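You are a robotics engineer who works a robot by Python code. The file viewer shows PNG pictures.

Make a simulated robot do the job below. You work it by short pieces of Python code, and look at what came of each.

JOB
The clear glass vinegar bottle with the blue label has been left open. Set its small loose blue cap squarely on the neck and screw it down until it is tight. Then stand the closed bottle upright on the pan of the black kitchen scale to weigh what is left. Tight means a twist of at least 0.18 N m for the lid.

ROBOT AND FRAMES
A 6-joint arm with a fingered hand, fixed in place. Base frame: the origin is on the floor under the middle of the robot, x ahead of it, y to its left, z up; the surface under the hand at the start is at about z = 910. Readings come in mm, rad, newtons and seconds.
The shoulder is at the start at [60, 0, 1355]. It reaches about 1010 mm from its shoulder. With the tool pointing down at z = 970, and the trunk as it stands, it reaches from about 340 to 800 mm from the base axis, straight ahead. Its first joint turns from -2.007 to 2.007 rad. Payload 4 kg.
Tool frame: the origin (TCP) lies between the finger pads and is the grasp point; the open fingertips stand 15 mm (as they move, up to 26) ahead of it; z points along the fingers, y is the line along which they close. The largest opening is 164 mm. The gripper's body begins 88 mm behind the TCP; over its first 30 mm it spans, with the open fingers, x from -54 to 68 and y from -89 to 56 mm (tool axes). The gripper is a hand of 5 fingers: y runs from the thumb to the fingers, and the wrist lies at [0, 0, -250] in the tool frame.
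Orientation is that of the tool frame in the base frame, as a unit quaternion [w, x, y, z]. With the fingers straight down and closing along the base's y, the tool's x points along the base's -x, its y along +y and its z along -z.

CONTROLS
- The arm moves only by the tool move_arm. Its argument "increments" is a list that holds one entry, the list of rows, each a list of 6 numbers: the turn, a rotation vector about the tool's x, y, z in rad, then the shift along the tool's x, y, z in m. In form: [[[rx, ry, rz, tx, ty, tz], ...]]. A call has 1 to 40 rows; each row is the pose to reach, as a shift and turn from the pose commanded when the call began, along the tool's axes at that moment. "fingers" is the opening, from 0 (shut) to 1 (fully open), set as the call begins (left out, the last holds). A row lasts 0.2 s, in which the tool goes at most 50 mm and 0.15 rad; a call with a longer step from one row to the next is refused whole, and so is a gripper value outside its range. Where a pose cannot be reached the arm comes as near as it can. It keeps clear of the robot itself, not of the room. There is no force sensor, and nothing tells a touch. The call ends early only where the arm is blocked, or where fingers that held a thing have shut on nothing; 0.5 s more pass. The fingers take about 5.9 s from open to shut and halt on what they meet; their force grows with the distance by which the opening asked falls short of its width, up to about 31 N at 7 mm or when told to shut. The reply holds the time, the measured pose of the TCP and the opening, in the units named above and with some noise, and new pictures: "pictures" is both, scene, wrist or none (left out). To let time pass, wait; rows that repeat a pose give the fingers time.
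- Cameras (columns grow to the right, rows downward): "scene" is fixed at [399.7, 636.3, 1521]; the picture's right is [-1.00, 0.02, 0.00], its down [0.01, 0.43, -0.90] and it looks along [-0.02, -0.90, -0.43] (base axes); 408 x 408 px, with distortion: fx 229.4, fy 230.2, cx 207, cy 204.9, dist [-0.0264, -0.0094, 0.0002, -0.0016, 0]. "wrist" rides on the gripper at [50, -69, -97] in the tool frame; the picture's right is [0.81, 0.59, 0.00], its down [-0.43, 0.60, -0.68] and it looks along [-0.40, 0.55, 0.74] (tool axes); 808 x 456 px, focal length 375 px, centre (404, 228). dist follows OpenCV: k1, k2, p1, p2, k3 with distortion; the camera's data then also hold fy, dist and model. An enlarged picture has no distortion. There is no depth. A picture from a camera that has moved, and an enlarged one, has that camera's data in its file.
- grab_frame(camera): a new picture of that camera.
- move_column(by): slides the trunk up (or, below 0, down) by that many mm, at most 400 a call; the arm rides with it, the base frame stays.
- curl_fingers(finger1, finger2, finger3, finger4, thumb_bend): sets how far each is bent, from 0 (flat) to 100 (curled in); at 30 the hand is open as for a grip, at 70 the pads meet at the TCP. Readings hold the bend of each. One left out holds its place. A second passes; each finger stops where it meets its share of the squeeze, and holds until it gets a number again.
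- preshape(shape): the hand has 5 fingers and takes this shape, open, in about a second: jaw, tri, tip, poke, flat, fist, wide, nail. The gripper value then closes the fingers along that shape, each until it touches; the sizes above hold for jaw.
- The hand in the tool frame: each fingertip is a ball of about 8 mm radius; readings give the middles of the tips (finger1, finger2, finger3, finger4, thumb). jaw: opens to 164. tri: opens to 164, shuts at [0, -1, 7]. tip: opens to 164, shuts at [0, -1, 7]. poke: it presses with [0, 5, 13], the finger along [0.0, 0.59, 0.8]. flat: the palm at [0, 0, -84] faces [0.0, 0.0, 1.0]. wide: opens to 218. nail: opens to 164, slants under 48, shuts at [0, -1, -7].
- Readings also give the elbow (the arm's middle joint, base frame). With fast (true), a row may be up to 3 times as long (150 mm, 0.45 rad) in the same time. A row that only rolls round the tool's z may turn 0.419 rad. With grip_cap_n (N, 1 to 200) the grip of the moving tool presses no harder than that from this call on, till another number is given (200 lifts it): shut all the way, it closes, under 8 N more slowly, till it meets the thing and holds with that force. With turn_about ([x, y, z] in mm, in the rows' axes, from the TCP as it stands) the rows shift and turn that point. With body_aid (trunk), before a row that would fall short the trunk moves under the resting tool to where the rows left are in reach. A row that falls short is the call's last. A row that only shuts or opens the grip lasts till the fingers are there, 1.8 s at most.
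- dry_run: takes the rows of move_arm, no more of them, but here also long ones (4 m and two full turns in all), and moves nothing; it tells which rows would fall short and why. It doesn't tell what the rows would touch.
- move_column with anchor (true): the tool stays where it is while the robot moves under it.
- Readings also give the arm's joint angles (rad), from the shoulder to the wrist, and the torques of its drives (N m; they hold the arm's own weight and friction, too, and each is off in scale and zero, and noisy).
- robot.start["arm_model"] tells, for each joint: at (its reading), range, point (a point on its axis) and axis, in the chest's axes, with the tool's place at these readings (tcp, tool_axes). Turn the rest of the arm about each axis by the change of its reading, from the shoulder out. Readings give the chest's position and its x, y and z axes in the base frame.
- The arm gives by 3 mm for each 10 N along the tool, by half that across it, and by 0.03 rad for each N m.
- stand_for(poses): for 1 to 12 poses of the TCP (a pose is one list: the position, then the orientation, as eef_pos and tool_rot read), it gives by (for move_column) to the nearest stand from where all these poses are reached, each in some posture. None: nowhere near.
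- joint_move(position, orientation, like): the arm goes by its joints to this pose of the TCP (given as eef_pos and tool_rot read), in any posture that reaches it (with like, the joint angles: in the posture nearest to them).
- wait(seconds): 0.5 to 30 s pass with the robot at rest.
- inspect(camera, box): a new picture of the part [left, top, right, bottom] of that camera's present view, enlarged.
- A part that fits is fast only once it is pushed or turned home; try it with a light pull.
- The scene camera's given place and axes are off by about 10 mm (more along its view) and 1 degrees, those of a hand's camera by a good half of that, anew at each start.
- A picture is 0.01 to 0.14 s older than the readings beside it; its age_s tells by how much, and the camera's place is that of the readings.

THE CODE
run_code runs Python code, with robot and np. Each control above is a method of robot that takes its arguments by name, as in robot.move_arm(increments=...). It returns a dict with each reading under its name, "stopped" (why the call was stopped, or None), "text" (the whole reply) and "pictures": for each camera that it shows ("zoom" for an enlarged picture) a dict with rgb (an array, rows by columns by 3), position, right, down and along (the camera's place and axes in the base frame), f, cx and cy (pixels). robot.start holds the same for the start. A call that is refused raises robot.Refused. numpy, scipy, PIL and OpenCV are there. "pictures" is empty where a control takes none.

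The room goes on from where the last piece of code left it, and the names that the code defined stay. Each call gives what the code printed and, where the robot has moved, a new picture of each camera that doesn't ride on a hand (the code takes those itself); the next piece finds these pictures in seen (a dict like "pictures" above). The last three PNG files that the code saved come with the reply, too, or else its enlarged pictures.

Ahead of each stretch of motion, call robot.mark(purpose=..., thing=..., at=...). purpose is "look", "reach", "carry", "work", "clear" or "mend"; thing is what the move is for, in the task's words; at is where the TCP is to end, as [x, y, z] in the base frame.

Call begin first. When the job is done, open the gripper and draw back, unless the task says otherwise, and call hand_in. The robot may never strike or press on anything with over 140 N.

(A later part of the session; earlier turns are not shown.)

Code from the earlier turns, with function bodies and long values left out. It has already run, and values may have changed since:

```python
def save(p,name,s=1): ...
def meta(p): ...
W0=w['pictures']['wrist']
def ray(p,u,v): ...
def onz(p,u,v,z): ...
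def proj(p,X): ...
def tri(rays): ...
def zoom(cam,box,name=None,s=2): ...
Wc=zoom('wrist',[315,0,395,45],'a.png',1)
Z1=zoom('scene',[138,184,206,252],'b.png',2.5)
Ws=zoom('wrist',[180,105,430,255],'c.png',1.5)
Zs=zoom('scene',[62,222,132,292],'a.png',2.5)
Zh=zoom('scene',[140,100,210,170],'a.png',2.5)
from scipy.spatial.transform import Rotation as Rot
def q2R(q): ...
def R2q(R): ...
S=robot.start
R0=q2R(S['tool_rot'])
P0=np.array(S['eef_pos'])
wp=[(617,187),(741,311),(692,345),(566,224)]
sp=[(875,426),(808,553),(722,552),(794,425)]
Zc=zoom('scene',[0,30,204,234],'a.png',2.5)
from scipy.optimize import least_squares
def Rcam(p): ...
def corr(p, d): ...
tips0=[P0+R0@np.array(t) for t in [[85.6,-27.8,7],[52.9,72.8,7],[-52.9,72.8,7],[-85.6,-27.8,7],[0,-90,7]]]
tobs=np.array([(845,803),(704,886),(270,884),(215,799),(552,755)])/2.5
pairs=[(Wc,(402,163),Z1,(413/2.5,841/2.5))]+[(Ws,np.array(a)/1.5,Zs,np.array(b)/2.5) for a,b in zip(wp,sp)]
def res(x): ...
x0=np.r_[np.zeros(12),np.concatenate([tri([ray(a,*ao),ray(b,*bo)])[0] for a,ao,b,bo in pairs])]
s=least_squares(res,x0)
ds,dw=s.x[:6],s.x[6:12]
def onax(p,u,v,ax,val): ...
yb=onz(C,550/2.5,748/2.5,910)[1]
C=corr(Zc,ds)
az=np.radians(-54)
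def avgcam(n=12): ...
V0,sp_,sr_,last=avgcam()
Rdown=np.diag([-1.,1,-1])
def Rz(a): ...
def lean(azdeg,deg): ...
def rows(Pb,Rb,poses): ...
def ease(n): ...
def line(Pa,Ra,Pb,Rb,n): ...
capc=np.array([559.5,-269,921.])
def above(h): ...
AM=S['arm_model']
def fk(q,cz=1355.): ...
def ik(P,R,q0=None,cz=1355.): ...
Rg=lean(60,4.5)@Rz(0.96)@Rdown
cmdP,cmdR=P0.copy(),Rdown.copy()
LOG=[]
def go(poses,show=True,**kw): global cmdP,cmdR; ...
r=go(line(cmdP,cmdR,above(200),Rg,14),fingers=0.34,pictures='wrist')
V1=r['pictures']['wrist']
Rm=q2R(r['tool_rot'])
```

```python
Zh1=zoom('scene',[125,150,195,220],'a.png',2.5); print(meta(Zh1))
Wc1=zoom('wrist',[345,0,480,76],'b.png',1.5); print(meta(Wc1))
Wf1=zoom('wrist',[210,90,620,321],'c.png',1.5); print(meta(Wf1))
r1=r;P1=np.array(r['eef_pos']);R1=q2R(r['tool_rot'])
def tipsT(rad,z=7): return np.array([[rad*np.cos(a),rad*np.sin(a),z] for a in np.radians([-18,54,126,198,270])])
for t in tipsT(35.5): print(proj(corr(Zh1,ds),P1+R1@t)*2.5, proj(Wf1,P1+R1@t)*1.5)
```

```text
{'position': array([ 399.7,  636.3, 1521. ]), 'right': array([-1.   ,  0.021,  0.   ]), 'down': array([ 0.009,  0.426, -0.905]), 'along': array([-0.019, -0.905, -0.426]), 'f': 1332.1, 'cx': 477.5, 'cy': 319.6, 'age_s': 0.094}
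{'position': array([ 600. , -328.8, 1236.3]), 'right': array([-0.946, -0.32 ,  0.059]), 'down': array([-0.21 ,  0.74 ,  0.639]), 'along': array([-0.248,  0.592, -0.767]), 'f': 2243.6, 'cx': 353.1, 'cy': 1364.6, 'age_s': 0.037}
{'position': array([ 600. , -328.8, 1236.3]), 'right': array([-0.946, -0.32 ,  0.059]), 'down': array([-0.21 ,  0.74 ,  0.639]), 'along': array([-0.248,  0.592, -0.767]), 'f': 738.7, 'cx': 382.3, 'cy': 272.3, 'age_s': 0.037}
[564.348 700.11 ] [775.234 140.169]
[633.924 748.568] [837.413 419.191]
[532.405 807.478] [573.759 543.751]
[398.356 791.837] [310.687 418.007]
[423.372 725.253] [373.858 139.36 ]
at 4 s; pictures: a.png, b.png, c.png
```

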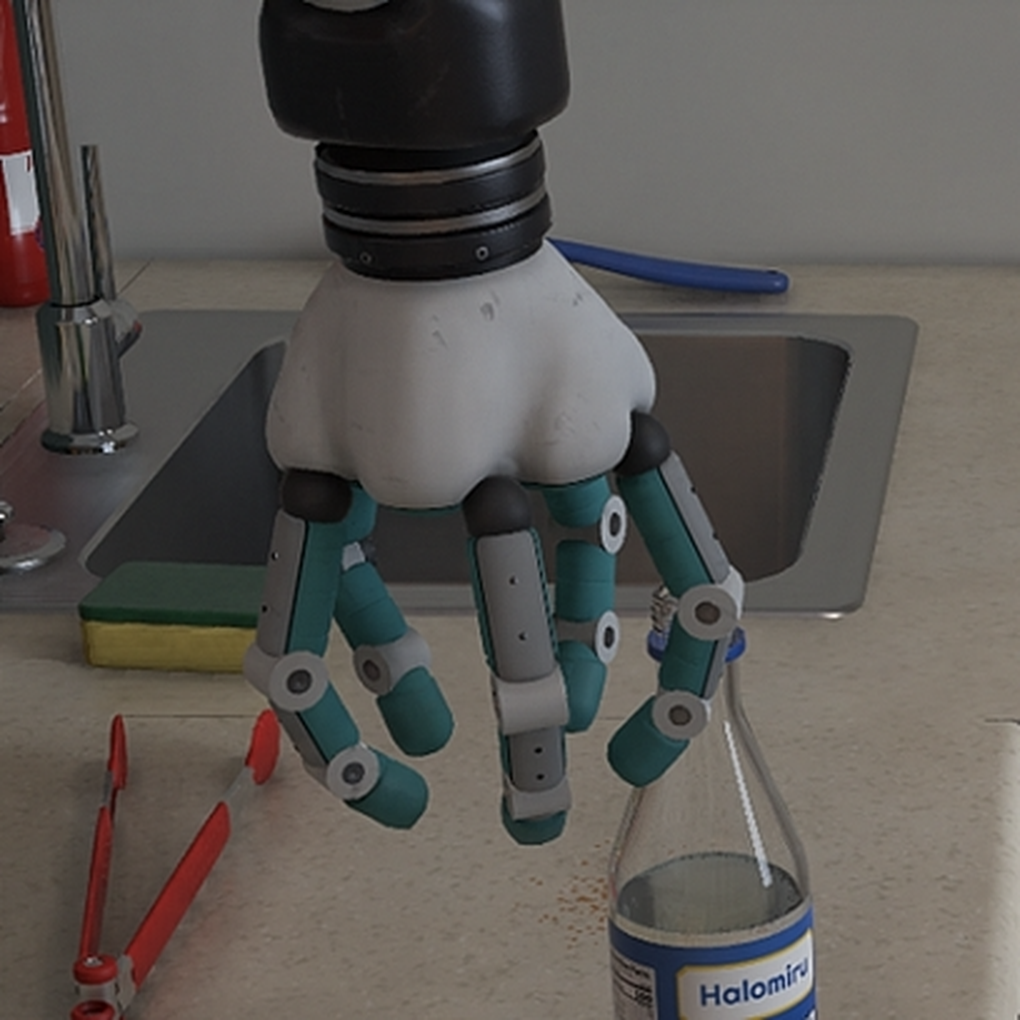

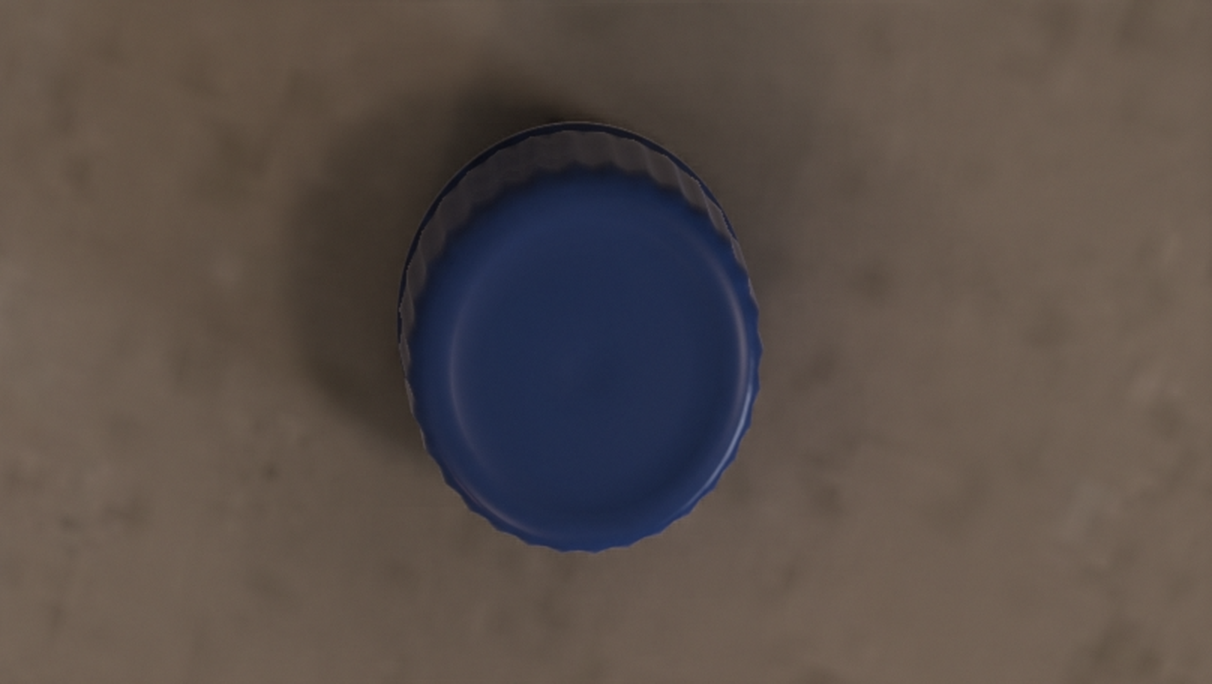

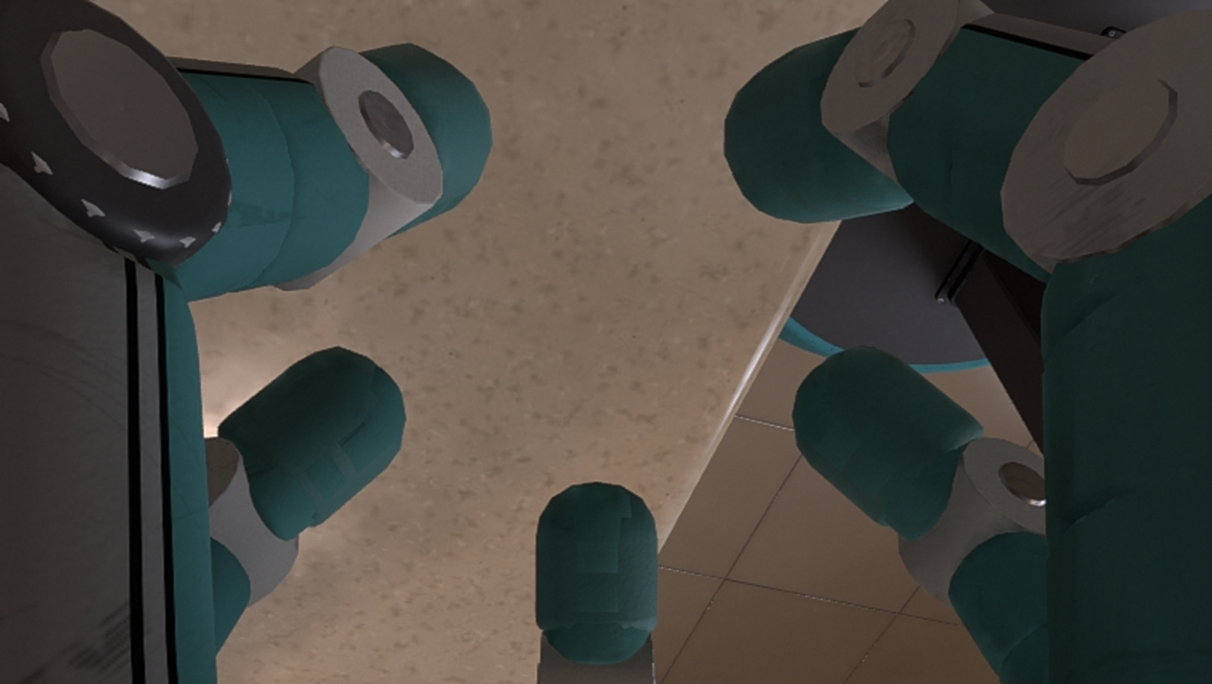

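```python
A1=zoom('wrist',[190,0,520,186],'a.png',1.5)
A2=zoom('wrist',[0,0,270,152],'b.png',1.5)
A3=zoom('wrist',[480,0,780,169],'c.png',1.5)
```

```text
at 4 s; pictures: a.png, b.png, c.png
```

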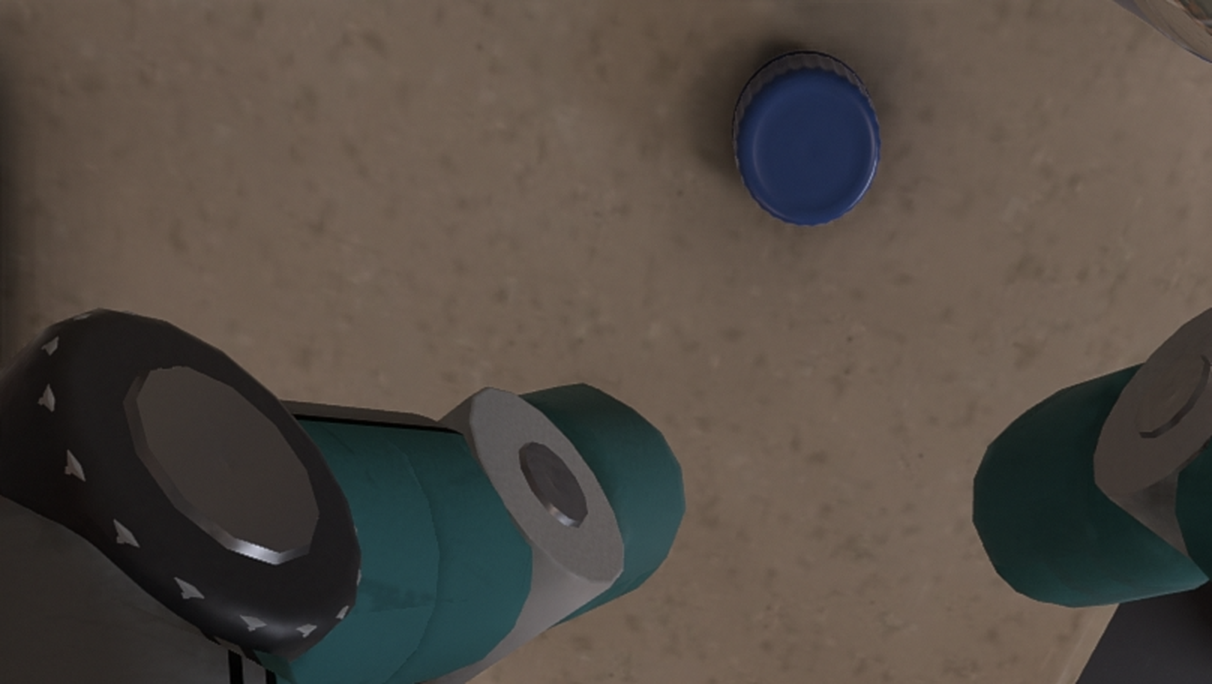

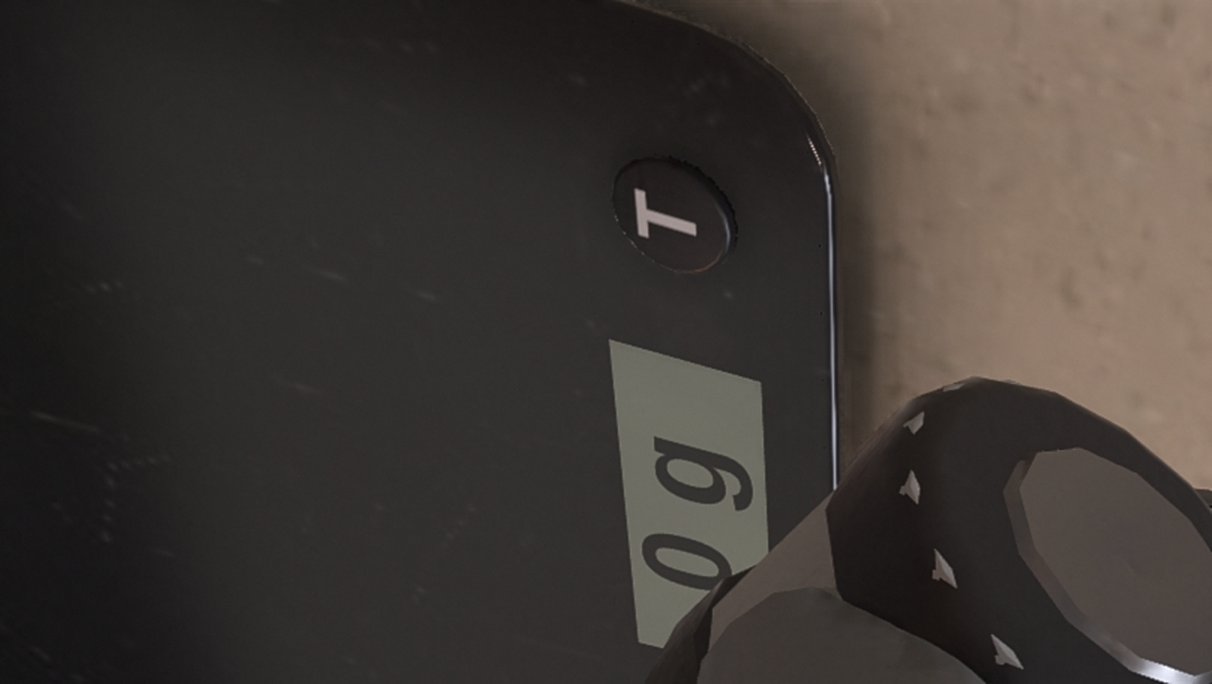

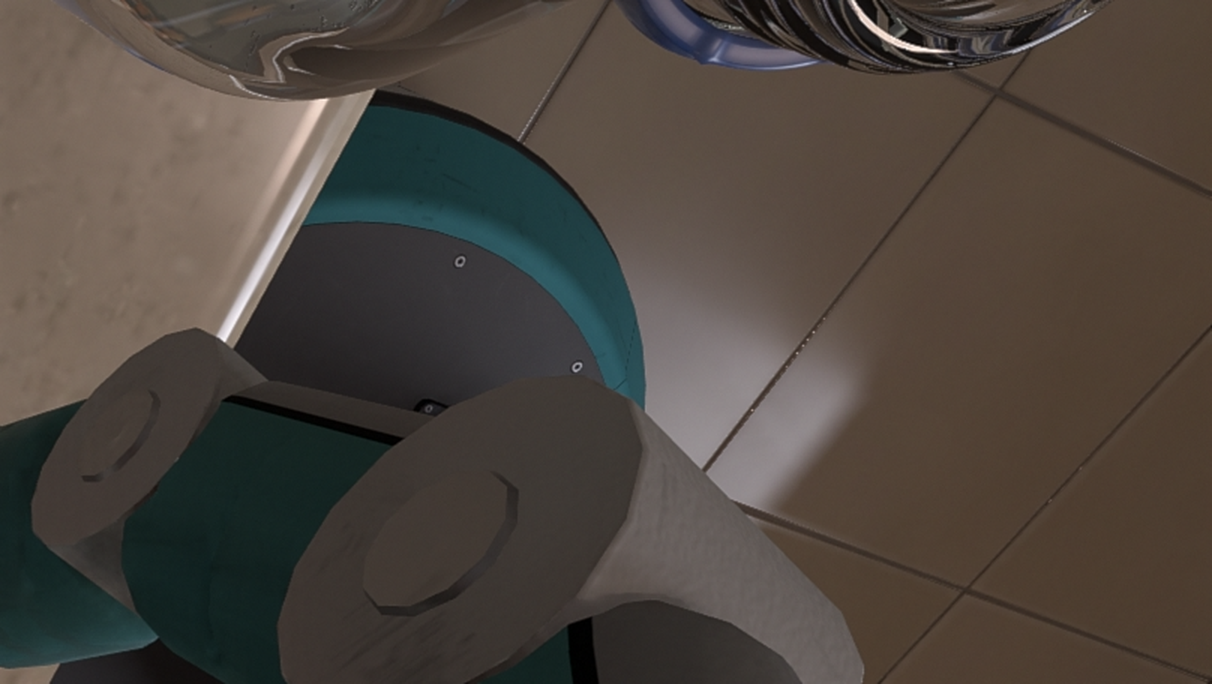

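```python
bot=np.array([526.3,-354.])
prof=np.array([[910,33.2],[1025,33.2],[1040,32.8],[1057,30.3],[1074,24.2],[1091,17.7],[1111,13],[1118,15.3],[1128,15.3],[1141,13]])
pz=np.linspace(910,1141,116);pr=np.interp(pz,prof[:,0],prof[:,1])
def handpts(rt=35.5):
    pts=[]
    ch=np.array([[46,-84],[62-(35.5-rt)*0.5,-39],[50-(35.5-rt)*0.85,-8],[rt,7]])
    for n,a in zip(['f1','f2','f3','f4','th'],np.radians([-18,54,126,198,270])):
        for i in range(3):
            for s in np.linspace(0,1,5):
                c=ch[i]*(1-s)+ch[i+1]*s; pts.append((n,[c[0]*np.cos(a),c[0]*np.sin(a),c[1]],12 if i<2 else 10))
    for a in np.radians(np.arange(0,360,10)):
        for rr,z in [(56,-86),(56,-95),(56,-105),(56,-118),(45,-190),(45,-220),(52,-250)]: pts.append(('palm%d'%z,[rr*np.cos(a),rr*np.sin(a),z],0))
    pts.append(('cam',[53.5,-73.6,-103],19))
    return pts
def clear(P,R,rt=35.5):
    best={}
    for n,p,rad in handpts(rt):
        X=P+R@np.array(p); rr=np.linalg.norm(X[:2]-bot); d=np.min(np.hypot(np.maximum(rr-pr,0),X[2]-pz))-rad
        best[n]=min(best.get(n,1e9),d)
    return sorted([(round(v,1),k) for k,v in best.items()])[:3]
Rg1=Rg.copy()
Rg=lean(68,5)@Rz(np.radians(55-113.3))@Rdown
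def above(h): return capc-Rg[:,2]*(7+h)
n=14; e=ease(n); t=np.arange(1,n+1)/n
rv=Rot.from_matrix(cmdR.T@Rg).as_rotvec()
path=[(cmdP+(above(90)-cmdP)*s**1.6,cmdR@Rot.from_rotvec(rv*s).as_matrix()) for s in e]
for P,R in path: print(P,[(float(a),b) for a,b in clear(P,R)])
for h in [60,30,0]: print(h,[(float(a),b) for a,b in clear(above(h),Rg,32)])
print(np.diff(np.r_[0,e]).max()*np.linalg.norm(rv))
```

```text
[ 567.873 -254.494 1133.807] [(33.3, 'f1'), (74.4, 'f2'), (79.3, 'th')]
[ 567.829 -254.552 1132.806] [(32.7, 'f1'), (76.3, 'th'), (77.1, 'f2')]
[ 567.709 -254.705 1130.13 ] [(32.8, 'f1'), (71.1, 'th'), (81.4, 'f2')]
[ 567.488 -254.988 1125.209] [(34.5, 'f1'), (62.5, 'th'), (78.9, 'cam')]
[ 567.154 -255.415 1117.755] [(39.3, 'f1'), (52.6, 'th'), (68.8, 'cam')]
[ 566.707 -255.988 1107.779] [(41.3, 'th'), (46.8, 'f1'), (58.4, 'cam')]
[ 566.16  -256.688 1095.573] [(29.0, 'th'), (49.0, 'cam'), (54.7, 'f1')]
[ 565.538 -257.485 1081.696] [(19.8, 'th'), (44.9, 'cam'), (52.5, 'palm-86')]
[ 564.877 -258.332 1066.935] [(17.9, 'th'), (44.7, 'palm-86'), (48.4, 'cam')]
[ 564.219 -259.174 1052.268] [(14.6, 'th'), (40.5, 'palm-86'), (42.9, 'palm-95')]
[ 563.616 -259.946 1038.813] [(15.6, 'th'), (34.7, 'f4'), (37.7, 'palm-86')]
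[ 563.121 -260.58  1027.767] [(18.3, 'th'), (27.0, 'f4'), (36.7, 'palm-86')]
[ 562.788 -261.006 1020.332] [(20.9, 'th'), (22.2, 'f4'), (37.5, 'palm-86')]
[ 562.667 -261.161 1017.631] [(20.3, 'f4'), (21.9, 'th'), (36.9, 'palm-86')]
60 [(16.9, 'f4'), (18.7, 'th'), (24.8, 'palm-86')]
30 [(14.6, 'f4'), (14.6, 'palm-86'), (16.4, 'th')]
0 [(10.6, 'palm-86'), (11.4, 'palm-95'), (12.5, 'f4')]
0.21049092839693714
at 4 s; pictures: none, as the robot has not moved
```

```python
e=ease(21)
path=[(cmdP+(above(70)-cmdP)*s**1.9,cmdR@Rot.from_rotvec(rv*s).as_matrix()) for s in e]
print(min(clear(P,R)[0] for P,R in path))
robot.mark(purpose='reach',thing='blue cap',at=[560,-268,929])
r=go(path,fingers=0.29,pictures='wrist'); r2=r
V2=r['pictures']['wrist']; save(V2,'a.png',1.5); print(meta(V2))
Zh2=zoom('scene',[130,180,200,250],'b.png',2.5)
```

```text
(np.float64(11.7), 'th')
t: 8.5
eef_pos: [560.1, -263.1, 996.5]
tool_rot: [0.006, 0.486, 0.873, -0.044]
finger_gap: 46.7
shape: jaw
bend: [58.0, 58.0, 58.0, 58.0, 59.0]
fingertips: [[30.1, -10.1, 5.9], [18.6, 25.9, 6.6], [-19.0, 25.9, 7.1], [-29.6, -10.2, 6.6], [-0.7, -30.6, 7.1]]
joint angles: [0.445, 0.866, 0.0, 1.655, -0.152, 0.62, -0.878]
joint torques: [0.53, -22.01, 0.24, -6.79, 0.08, -0.1, -0.02]
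elbow: [327.6, -123.7, 1554.2]
joints allow a turn about the tool's z of: [3.84, -2.094]
trunk travel left (down, up): [-883.0, 107.0]
chest position: [2.9, -1.1, 1354.6]
chest axes: [[1.0, 0.0, -0.0018], [0.0, 1.0, 0.0002], [0.0018, -0.0002, 1.0]]
stopped None err [-1.914 -0.322 -1.207] [-0.002 -0.     0.002]
{'position': array([ 479.1, -248.7, 1096.9]), 'right': array([ 0.072,  0.994, -0.083]), 'down': array([0.755, 0.001, 0.656]), 'along': array([ 0.652, -0.11 , -0.75 ]), 'f': 374.9, 'cx': 404.0, 'cy': 228.0, 'age_s': 0.044}
at 8 s; pictures: scene, a.png, b.png
```

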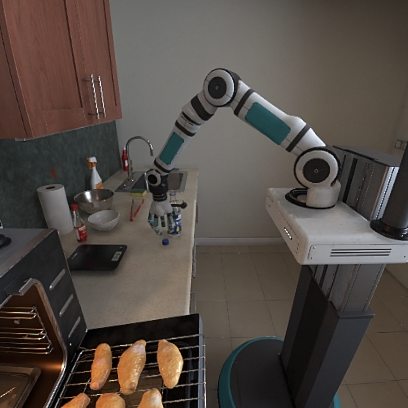

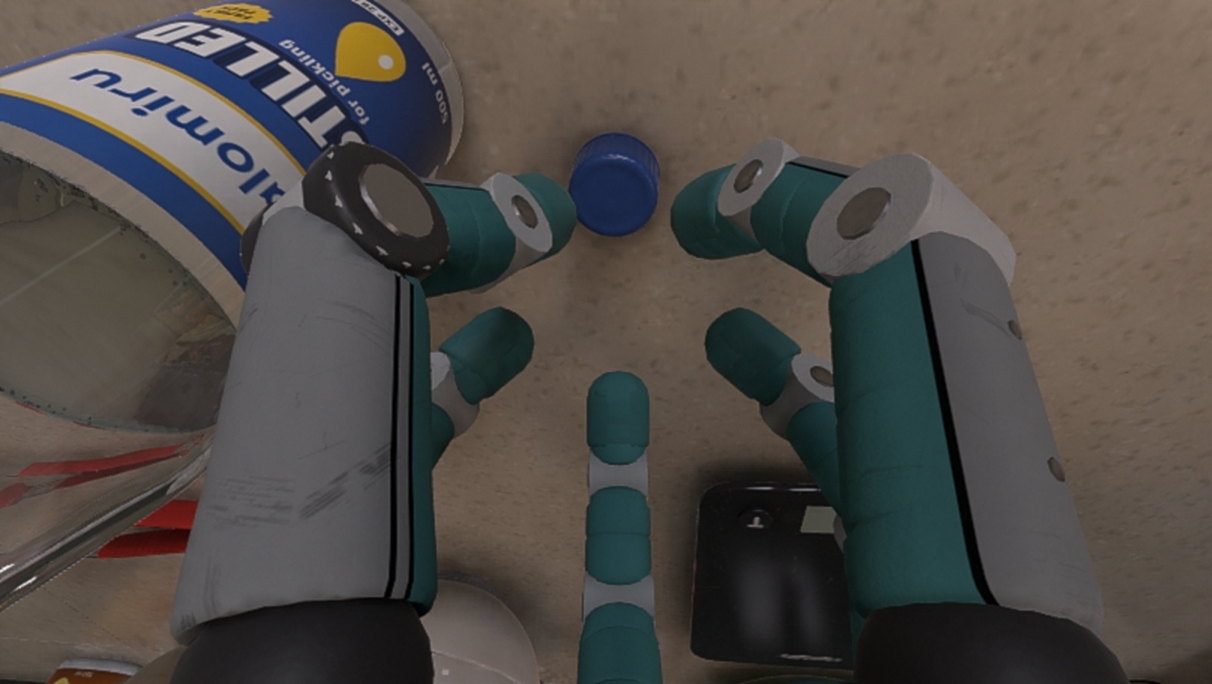

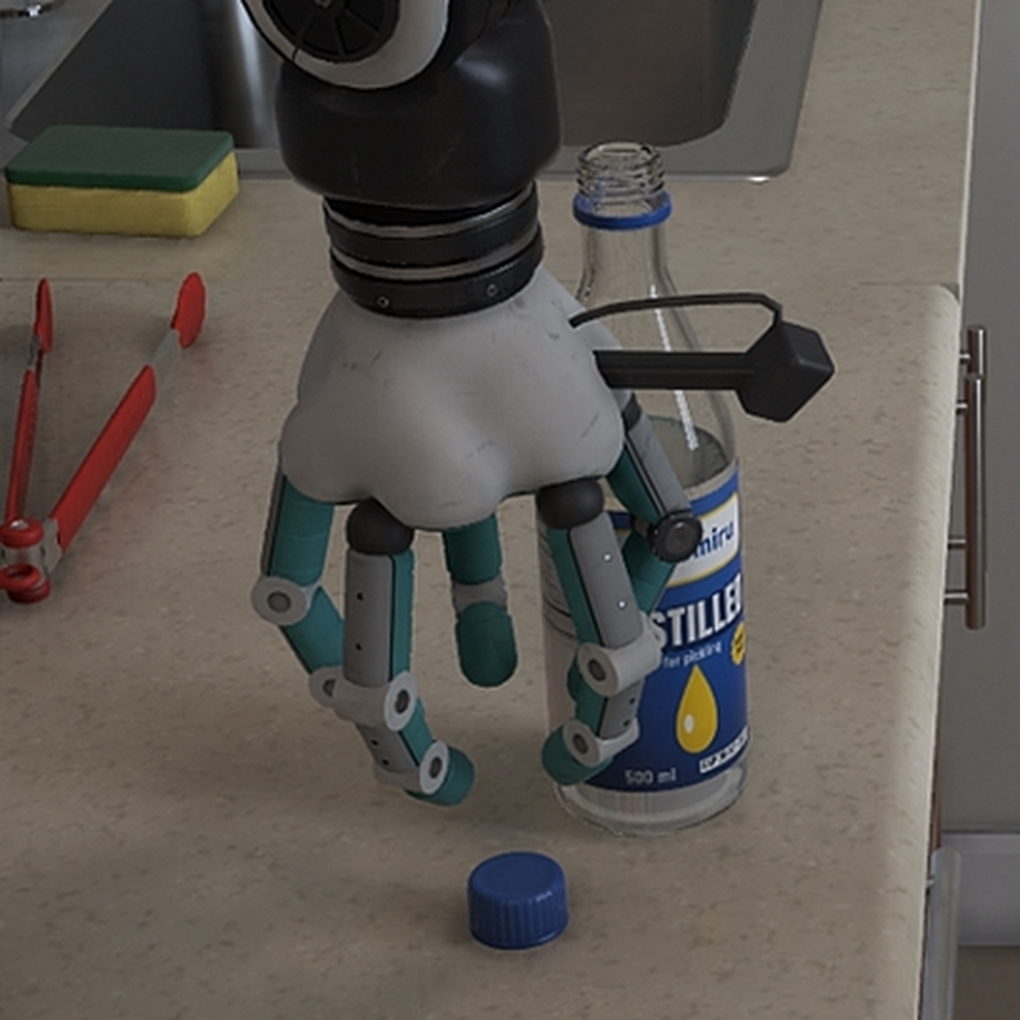

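```python
Wc2=zoom('wrist',[335,80,485,165],'a.png',1.5)
B1=zoom('wrist',[60,0,400,192],'b.png',1.5)
Wf2=zoom('wrist',[210,90,620,321],'c.png',1.5)
B2=zoom('wrist',[300,0,600,169]); B3=zoom('wrist',[300,140,560,287]); B4=zoom('wrist',[400,290,680,448])
import cv2
def ortho(p,z,x0,x1,y0,y1,res=0.5):
    xs=np.arange(x0,x1,res);ys=np.arange(y0,y1,res);X,Y=np.meshgrid(xs,ys)
    uv=proj(p,np.c_[X.ravel(),Y.ravel(),np.full(X.size,z)]).astype(np.float32)
    return cv2.remap(np.asarray(p['rgb']).astype(np.uint8),uv[:,0].reshape(X.shape),uv[:,1].reshape(X.shape),cv2.INTER_CUBIC)
for r_,V in [(r1,V1),(r2,V2)]:
    Rm=q2R(r_['tool_rot']);print(Rm.T@(V['position']-np.array(r_['eef_pos'])),(Rm.T@Rcam(V)).ravel())
```

```text
[ 50.635 -69.581 -96.779] [ 0.81  -0.431 -0.398  0.587  0.597  0.547  0.002 -0.676  0.737]
[ 49.606 -68.337 -98.579] [ 0.809 -0.433 -0.398  0.587  0.594  0.549 -0.001 -0.678  0.735]
at 8 s; pictures: a.png, b.png, c.png
```

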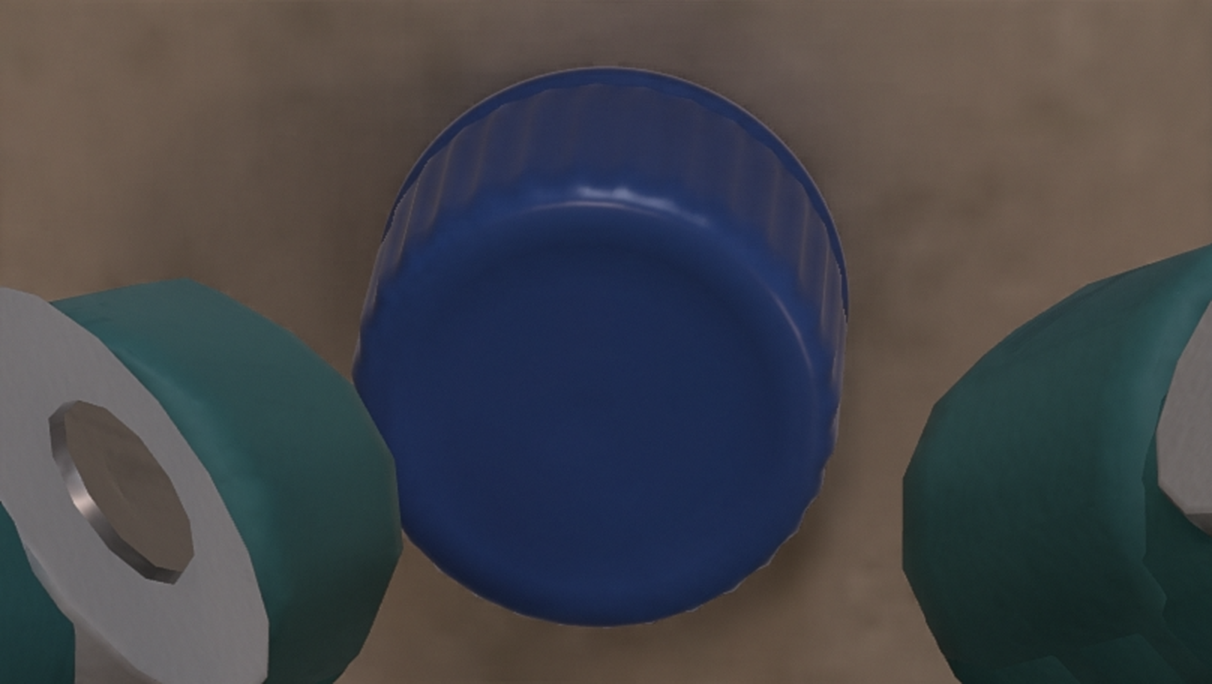

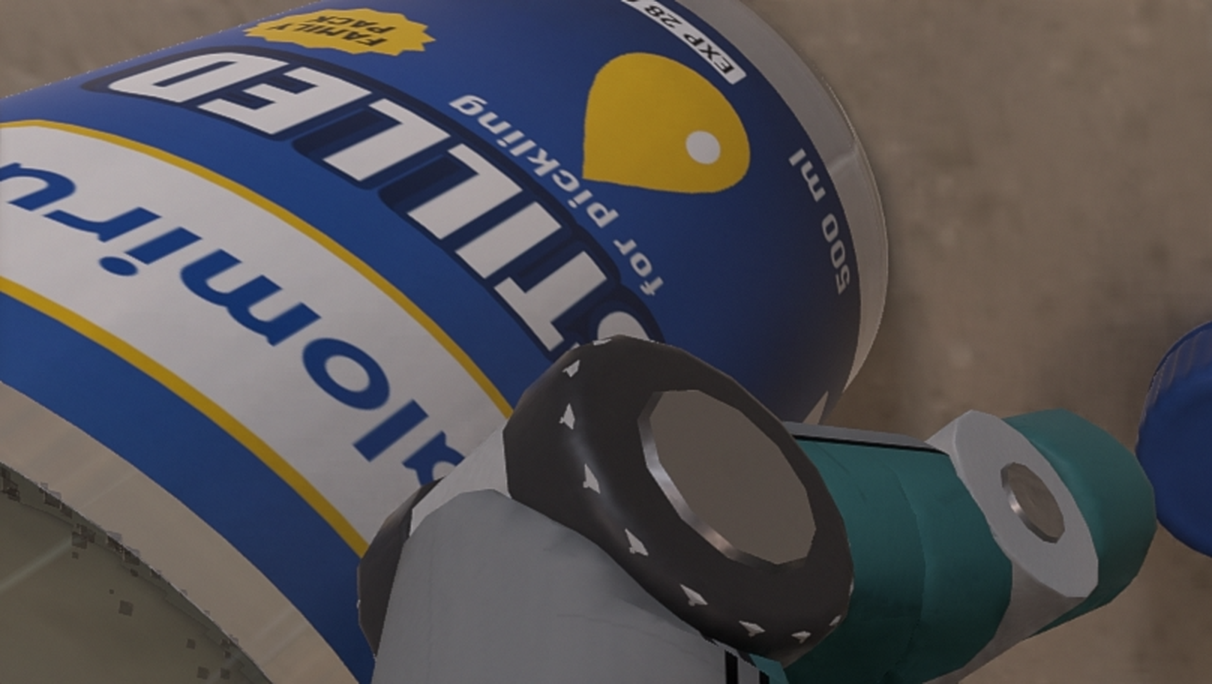

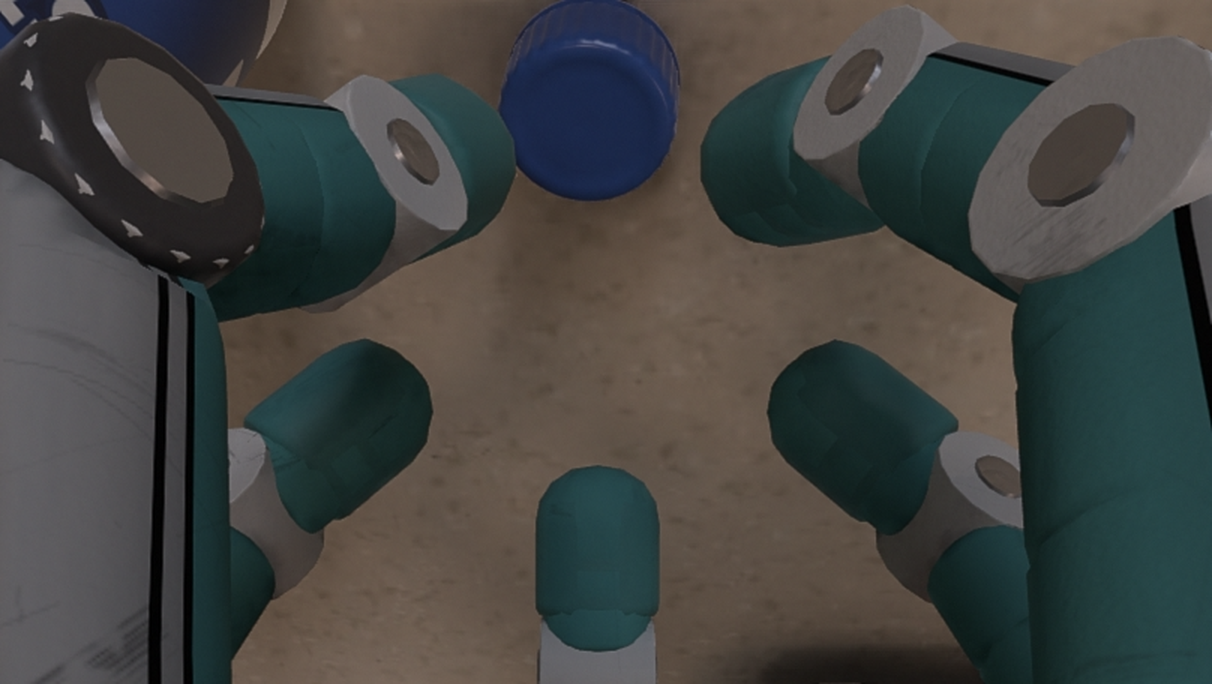

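```python
def hp(im):
    g=cv2.cvtColor(im,cv2.COLOR_RGB2GRAY).astype(np.float32); return cv2.GaussianBlur(g,(0,0),1.2)-cv2.GaussianBlur(g,(0,0),8)
def cmask(im):
    f=cv2.GaussianBlur(im,(0,0),1).astype(float); return (f[...,0]>55)&(f[...,0]>f[...,1]*1.08)&(f[...,1]>f[...,2]*1.05)&(f[...,0]<f[...,1]*1.4)&(f[...,1]<f[...,2]*1.5)
def matchplane(a,b,da,db,box=(470,720,-340,-60),T=22,Sr=22,thr=0.7,z=910):
    ca,cb=corr(a,da),corr(b,db); oa,ob=ortho(ca,z,*box),ortho(cb,z,*box); ha,hb=hp(oa),hp(ob); ma,mb=cmask(oa),cmask(ob); out=[]
    for y in range(T+Sr,ha.shape[0]-T-Sr,24):
        for x in range(T+Sr,ha.shape[1]-T-Sr,24):
            if not(ma[y-T-6:y+T+7,x-T-6:x+T+7].all() and mb[y-T-6:y+T+7,x-T-6:x+T+7].all()): continue
            c=cv2.matchTemplate(hb[y-T-Sr:y+T+Sr+1,x-T-Sr:x+T+Sr+1],ha[y-T:y+T+1,x-T:x+T+1],cv2.TM_CCOEFF_NORMED)
            _,m,_,(i,j)=cv2.minMaxLoc(c)
            if m<thr or min(i,j)==0 or max(i,j)==2*Sr: continue
            dx=i-Sr+0.5*(c[j,i-1]-c[j,i+1])/(c[j,i-1]-2*m+c[j,i+1]); dy=j-Sr+0.5*(c[j-1,i]-c[j+1,i])/(c[j-1,i]-2*m+c[j+1,i])
            Xa=np.array([box[0]+x*.5,box[2]+y*.5,z]);Xb=Xa+[dx*.5,dy*.5,0]
            out.append((proj(ca,Xa),proj(cb,Xb),dx*.5,dy*.5,m))
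    if out:
        d=np.array([o[2:4] for o in out]); md=np.median(d,0); out=[o for o,dd in zip(out,d) if np.linalg.norm(dd-md)<4]; print(len(out),md,d.std(0))
    else: print('none')
    return out
PM=[]
for (va,a),(vb,b) in [((0,W0),(1,A1)),((0,W0),(1,Wf1)),((0,W0),(2,V2)),((1,A1),(2,V2)),((1,Wf1),(2,V2)),((1,A1),(2,B2))]:
    m=matchplane(a,b,dw,dw)
    if m: PM.append((va,a,np.array([o[0] for o in m]),vb,b,np.array([o[1] for o in m])))
ct=np.array([85*np.cos(az),85*np.sin(az),-97.]); al=np.array([-0.6771*np.cos(az),-0.6771*np.sin(az),0.7359]); ri=np.array([-np.sin(az),np.cos(az),0]); Rct=np.array([ri,np.cross(al,ri),al]).T
def toolpose(V):
    R=Rot.from_matrix(Rcam(V)@Rct.T).as_matrix(); return np.array(V['position'])-R@ct,R
for V,r_,c in [(W0,S,P0),(V1,r1,LOG[0][0]),(V2,r2,LOG[1][0])]: print(toolpose(V)[0],r_['eef_pos'],c)
```

```text
66 [-3.097 -2.897] [0.258 0.177]
56 [-3.004 -2.722] [0.083 0.107]
45 [ 0.176 -1.449] [0.175 0.441]
16 [3.291 1.273] [0.321 0.333]
18 [3.248 0.947] [0.082 0.154]
3 [3.415 1.629] [0.026 0.064]
[ 495.204 -252.792 1328.199] [494.1, -251.3, 1327.6] [ 494.1 -251.3 1327.6]
[ 568.621 -254.8   1135.437] [568.2, -253.7, 1135.7] [ 567.879 -254.486 1133.942]
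[ 560.841 -262.88   998.151] [560.1, -263.1, 996.5] [ 562.014 -262.778  997.707]
at 8 s; pictures: none, as the robot has not moved
```

```python
def rays(p,uv):
    uv=np.atleast_2d(np.array(uv,float)); d=np.c_[(uv[:,0]-p['cx'])/p['f'],(uv[:,1]-p['cy'])/p['f'],np.ones(len(uv))]@Rcam(p).T
    return np.array(p['position'],float),d/np.linalg.norm(d,axis=1)[:,None]
def onzs(p,uv,z):
    o,d=rays(p,uv); return o+d*((z-o[2])/d[:,2])[:,None]
TH=np.linspace(0,2*np.pi,360,endpoint=False)
def d_circle(o,d,c,R,Rm=np.eye(3)):
    # signed distance of rays from a circle (positive outside)
    o=Rm.T@(o-c); d=d@Rm
    pts=np.c_[R*np.cos(TH),R*np.sin(TH),0*TH]-o
    D2=(pts**2).sum(1)[None]-(d@pts.T)**2; i=D2.argmin(1); k=np.arange(len(d))
    a,b,cc=D2[k,i-1],D2[k,i],D2[k,(i+1)%360]; m=b-(a-cc)**2/(8*(a-2*b+cc))
    X=o+d*(-o[2]/d[:,2])[:,None]
    return np.sqrt(np.maximum(m,0))*np.sign(np.hypot(X[:,0],X[:,1])-R)
N=lambda l,s:np.array(l,float)/s
capobs=[(2,Wc2,N([(608,66),(500,90),(430,147),(388,222),(700,85),(780,140),(830,215),(848,300)],1.5),N([(600,628),(500,607),(430,558),(700,607),(770,562),(822,482)],1.5)),
(1,Wc1,N([(578,121),(500,142),(440,197),(403,275),(650,141),(705,187)],1.5),N([(585,552),(500,532),(445,477),(415,410),(660,532),(715,485),(750,423),(762,350)],1.5)),
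(0,Wc,N([(544,140),(525,65),(490,20),(320,25)],1),N([(415,306),(340,280),(290,218),(274,150),(470,290),(517,238)],1)),
('s',Z1,N([(414,918),(380,910),(450,908)],2.5),N([(413,816),(380,824),(445,822)],2.5))]
tipobs=[(1,Wf1,35.6,{2:[(596,482),(565,489),(627,489),(540,520),(655,520)],1:[(793,415),(805,378),(828,354),(862,346),(800,445)],3:[(405,415),(393,380),(370,355),(337,347),(398,445)],0:[(724,140),(735,95),(765,62),(735,185),(765,213)],4:[(492,140),(485,105),(455,65),(410,43),(478,180)]}),
(2,Wf2,31.5,{2:[(598,466),(565,473),(630,473),(540,503),(656,503)],1:[(767,410),(778,372),(802,348),(836,340),(775,440)],3:[(432,410),(421,372),(398,348),(364,339),(424,440)],0:[(701,165),(710,122),(740,90),(712,208),(740,235)],4:[(515,165),(508,130),(478,97),(432,75),(500,205)]})]
stip=[(0,Zh,90,dict(enumerate(tobs*2.5))),(1,Zh1,35.6,{0:(574,701),1:(637,756),2:(533,813),3:(398,798),4:(423,726)}),(2,Zh2,31.5,{0:(569,757),1:(446,777),3:(488,659)})]
pts=[[(0,Ws,N(a,1.5)),('s',Zs,N(b,2.5))] for a,b in zip(wp,sp)]
pts[0].append((1,A2,N((761,382),1.5)));pts[2].append((1,A2,N((639,642),1.5)));pts[3].append((1,A2,N((609,339),1.5)))
pts+=[[(2,B1,N((703,147),1.5)),('s',Z1,N((589.5,686),2.5))],[(2,B1,N((583,179),1.5)),('s',Z1,N((597,625),2.5))],[(2,B1,N((118,267),1.5)),('s',Z1,N((609.5,492),2.5))]]
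VW=[W0,V1,V2]; RD=[S,r1,r2]
def unpack(x):
    nv=len(VW); return x[:6],x[6:12],x[12:19],x[19:19+6*nv].reshape(nv,6),x[19+6*nv:].reshape(-1,3)
def vpose(v,dv):
    P,R=toolpose(VW[v]); return P+dv[v,3:],Rot.from_rotvec(dv[v,:3]).as_matrix()@R
def camat(p,P,R,dw):
    q=dict(p); q['position']=P+R@ct; q['right'],q['down'],q['along']=(R@Rct).T; return corr(q,dw)
def cam(v,p,ds,dw,dv): return corr(p,ds) if v=='s' else camat(p,*vpose(v,dv),dw)
def res(x,parts=False):
    ds,dw,c,dv,X=unpack(x); r={}
    r['prior']=np.r_[ds[:3]/0.012,ds[3:]/np.array([7,7,12]),dw[:3]/0.007,dw[3:]/np.array([4,4,6]),(dv[:,:3]/0.001).ravel(),(dv[:,3:]/0.5).ravel(),(c[2]-910)/4,(c[6]-8.3)/0.5]
    l=[]
    for v,p,b,t in capobs:
        q=cam(v,p,ds,dw,dv); sg=0.5 if v=='s' else 0.25
        l+=list(d_circle(*rays(q,b),c[:3]+[0,0,0.2],c[3])/sg)+list((d_circle(*rays(q,t),c[:3]+[0,0,c[5]-2],c[4]-2)-2)/sg)
    r['cap']=np.array(l); l=[]
    for v,p,rad,ob in tipobs:
        q=camat(p,np.zeros(3),np.eye(3),dw); T=tipsT(rad,6.9)
        for k,uv in ob.items():
            o,d=rays(q,N(uv,1.5)); l+=list((np.linalg.norm(np.cross(T[k]-o,d),axis=1)-c[6])/0.6)
    r['tip']=np.array(l); l=[]
    for v,p,rad,ob in stip:
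        P,R=vpose(v,dv);T=tipsT(rad,6.9);q=corr(p,ds)
        for k,uv in ob.items(): l+=list((proj(q,P+R@T[k])*2.5-uv)/3)
    r['stip']=np.array(l); l=[]
    for ob,Xi in zip(pts,X):
        for v,p,uv in ob: l+=list((proj(cam(v,p,ds,dw,dv),Xi)-uv)/p['f']/(0.0005 if v=='s' else 0.001))
    l+=list((X[:4,2]-X[:4,2].mean())/0.3)
    r['pts']=np.array(l); l=[]
    for va,a,ua,vb,b,ub in PM:
        l+=list(((onzs(cam(va,a,ds,dw,dv),ua+0.5,c[2])-onzs(cam(vb,b,ds,dw,dv),ub+0.5,c[2]))[:,:2]/0.5).ravel())
    r['plane']=np.array(l)
    return r if parts else np.concatenate(list(r.values()))
x0=np.r_[ds,dw,[559.5,-269,910,15.5,15.2,19,8.3],np.zeros(6*len(VW)),np.concatenate([tri([ray(p,*uv) for v,p,uv in ob])[0] for ob in pts])]
s=least_squares(res,x0,loss='soft_l1',x_scale='jac'); ds,dw,c,dv,X=unpack(s.x); sd=np.sqrt(np.diag(np.linalg.inv(s.jac.T@s.jac)))
print(ds,dw,c,dv,X,sep='\n'); print(sd[:19]); print({k:(len(v),round(float(np.sqrt(np.mean(v**2))),2)) for k,v in res(s.x,True).items()})
C=corr(Z1,ds); print('bottle',onz(C,550/2.5,748/2.5,c[2]))
```

```text
[ 0.012  0.004 -0.013  6.052 -1.149 11.049]
[ 0.012 -0.002 -0.005 -3.181  1.815 -5.245]
[ 560.844 -270.587  911.925   15.6     15.059   18.053    8.308]
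[[ 0.001  0.    -0.    -0.022  0.332 -1.08 ]
 [ 0.    -0.    -0.     0.147 -0.243  0.119]
 [-0.     0.     0.    -0.102 -0.045  0.385]]
[[ 731.635 -181.285  930.824]
 [ 731.434 -121.685  930.838]
 [ 755.402 -121.74   930.91 ]
 [ 755.513 -181.348  930.9  ]
 [ 510.292 -323.111  953.813]
 [ 507.733 -325.571  974.792]
 [ 501.884 -337.394 1015.787]]
[0.002 0.003 0.002 3.2   2.089 3.263 0.001 0.002 0.003 0.337 0.255 0.701 0.403 0.404 0.833 0.089 0.129 0.42  0.124]
{'prior': (32, 0.73), 'cap': (44, 0.45), 'tip': (50, 0.77), 'stip': (26, 0.95), 'pts': (38, 0.39), 'plane': (408, 0.17)}
bottle [ 527.935 -353.502  911.925]
at 8 s; pictures: none, as the robot has not moved
```

```python
ZC=c[2]; capc=np.array([c[0]+0.6,c[1]+0.2,ZC+13.5])
robot.mark(purpose='reach',thing='blue cap',at=[float(v) for v in above(0)])
r=go(line(cmdP,cmdR,above(0),Rg,9),pictures='wrist'); r3=r; V3=r['pictures']['wrist']; print(toolpose(V3)[0],cmdP)
Wf3=zoom('wrist',[290,120,540,261],'a.png',1.5)
Zh3=zoom('scene',[135,190,200,255],'b.png',2.5); save(V3,'c.png',1.5)
```

```text
t: 10.4
eef_pos: [561.4, -270.4, 934.3]
tool_rot: [0.006, 0.486, 0.873, -0.044]
finger_gap: 46.7
shape: jaw
bend: [58.0, 58.0, 58.0, 58.0, 59.0]
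fingertips: [[30.1, -10.1, 5.9], [18.6, 25.9, 6.6], [-19.0, 25.9, 7.1], [-29.6, -10.2, 6.6], [-0.7, -30.6, 7.1]]
joint angles: [0.457, 1.016, 0.0, 1.574, -0.166, 0.55, -0.871]
joint torques: [0.33, -23.71, 0.24, -6.28, -0.08, -0.11, 0.03]
elbow: [346.1, -140.3, 1509.3]
joints allow a turn about the tool's z of: [3.84, -2.094]
trunk travel left (down, up): [-883.0, 107.0]
chest position: [3.0, -1.2, 1354.6]
chest axes: [[1.0, 0.0, -0.0019], [0.0, 1.0, 0.0003], [0.0019, -0.0003, 1.0]]
stopped None err [-0.273 -0.579  1.902] [-0.002 -0.     0.002]
[ 561.502 -270.732  934.327] [ 561.673 -269.821  932.398]
at 10 s; pictures: scene, a.png, b.png, c.png
```

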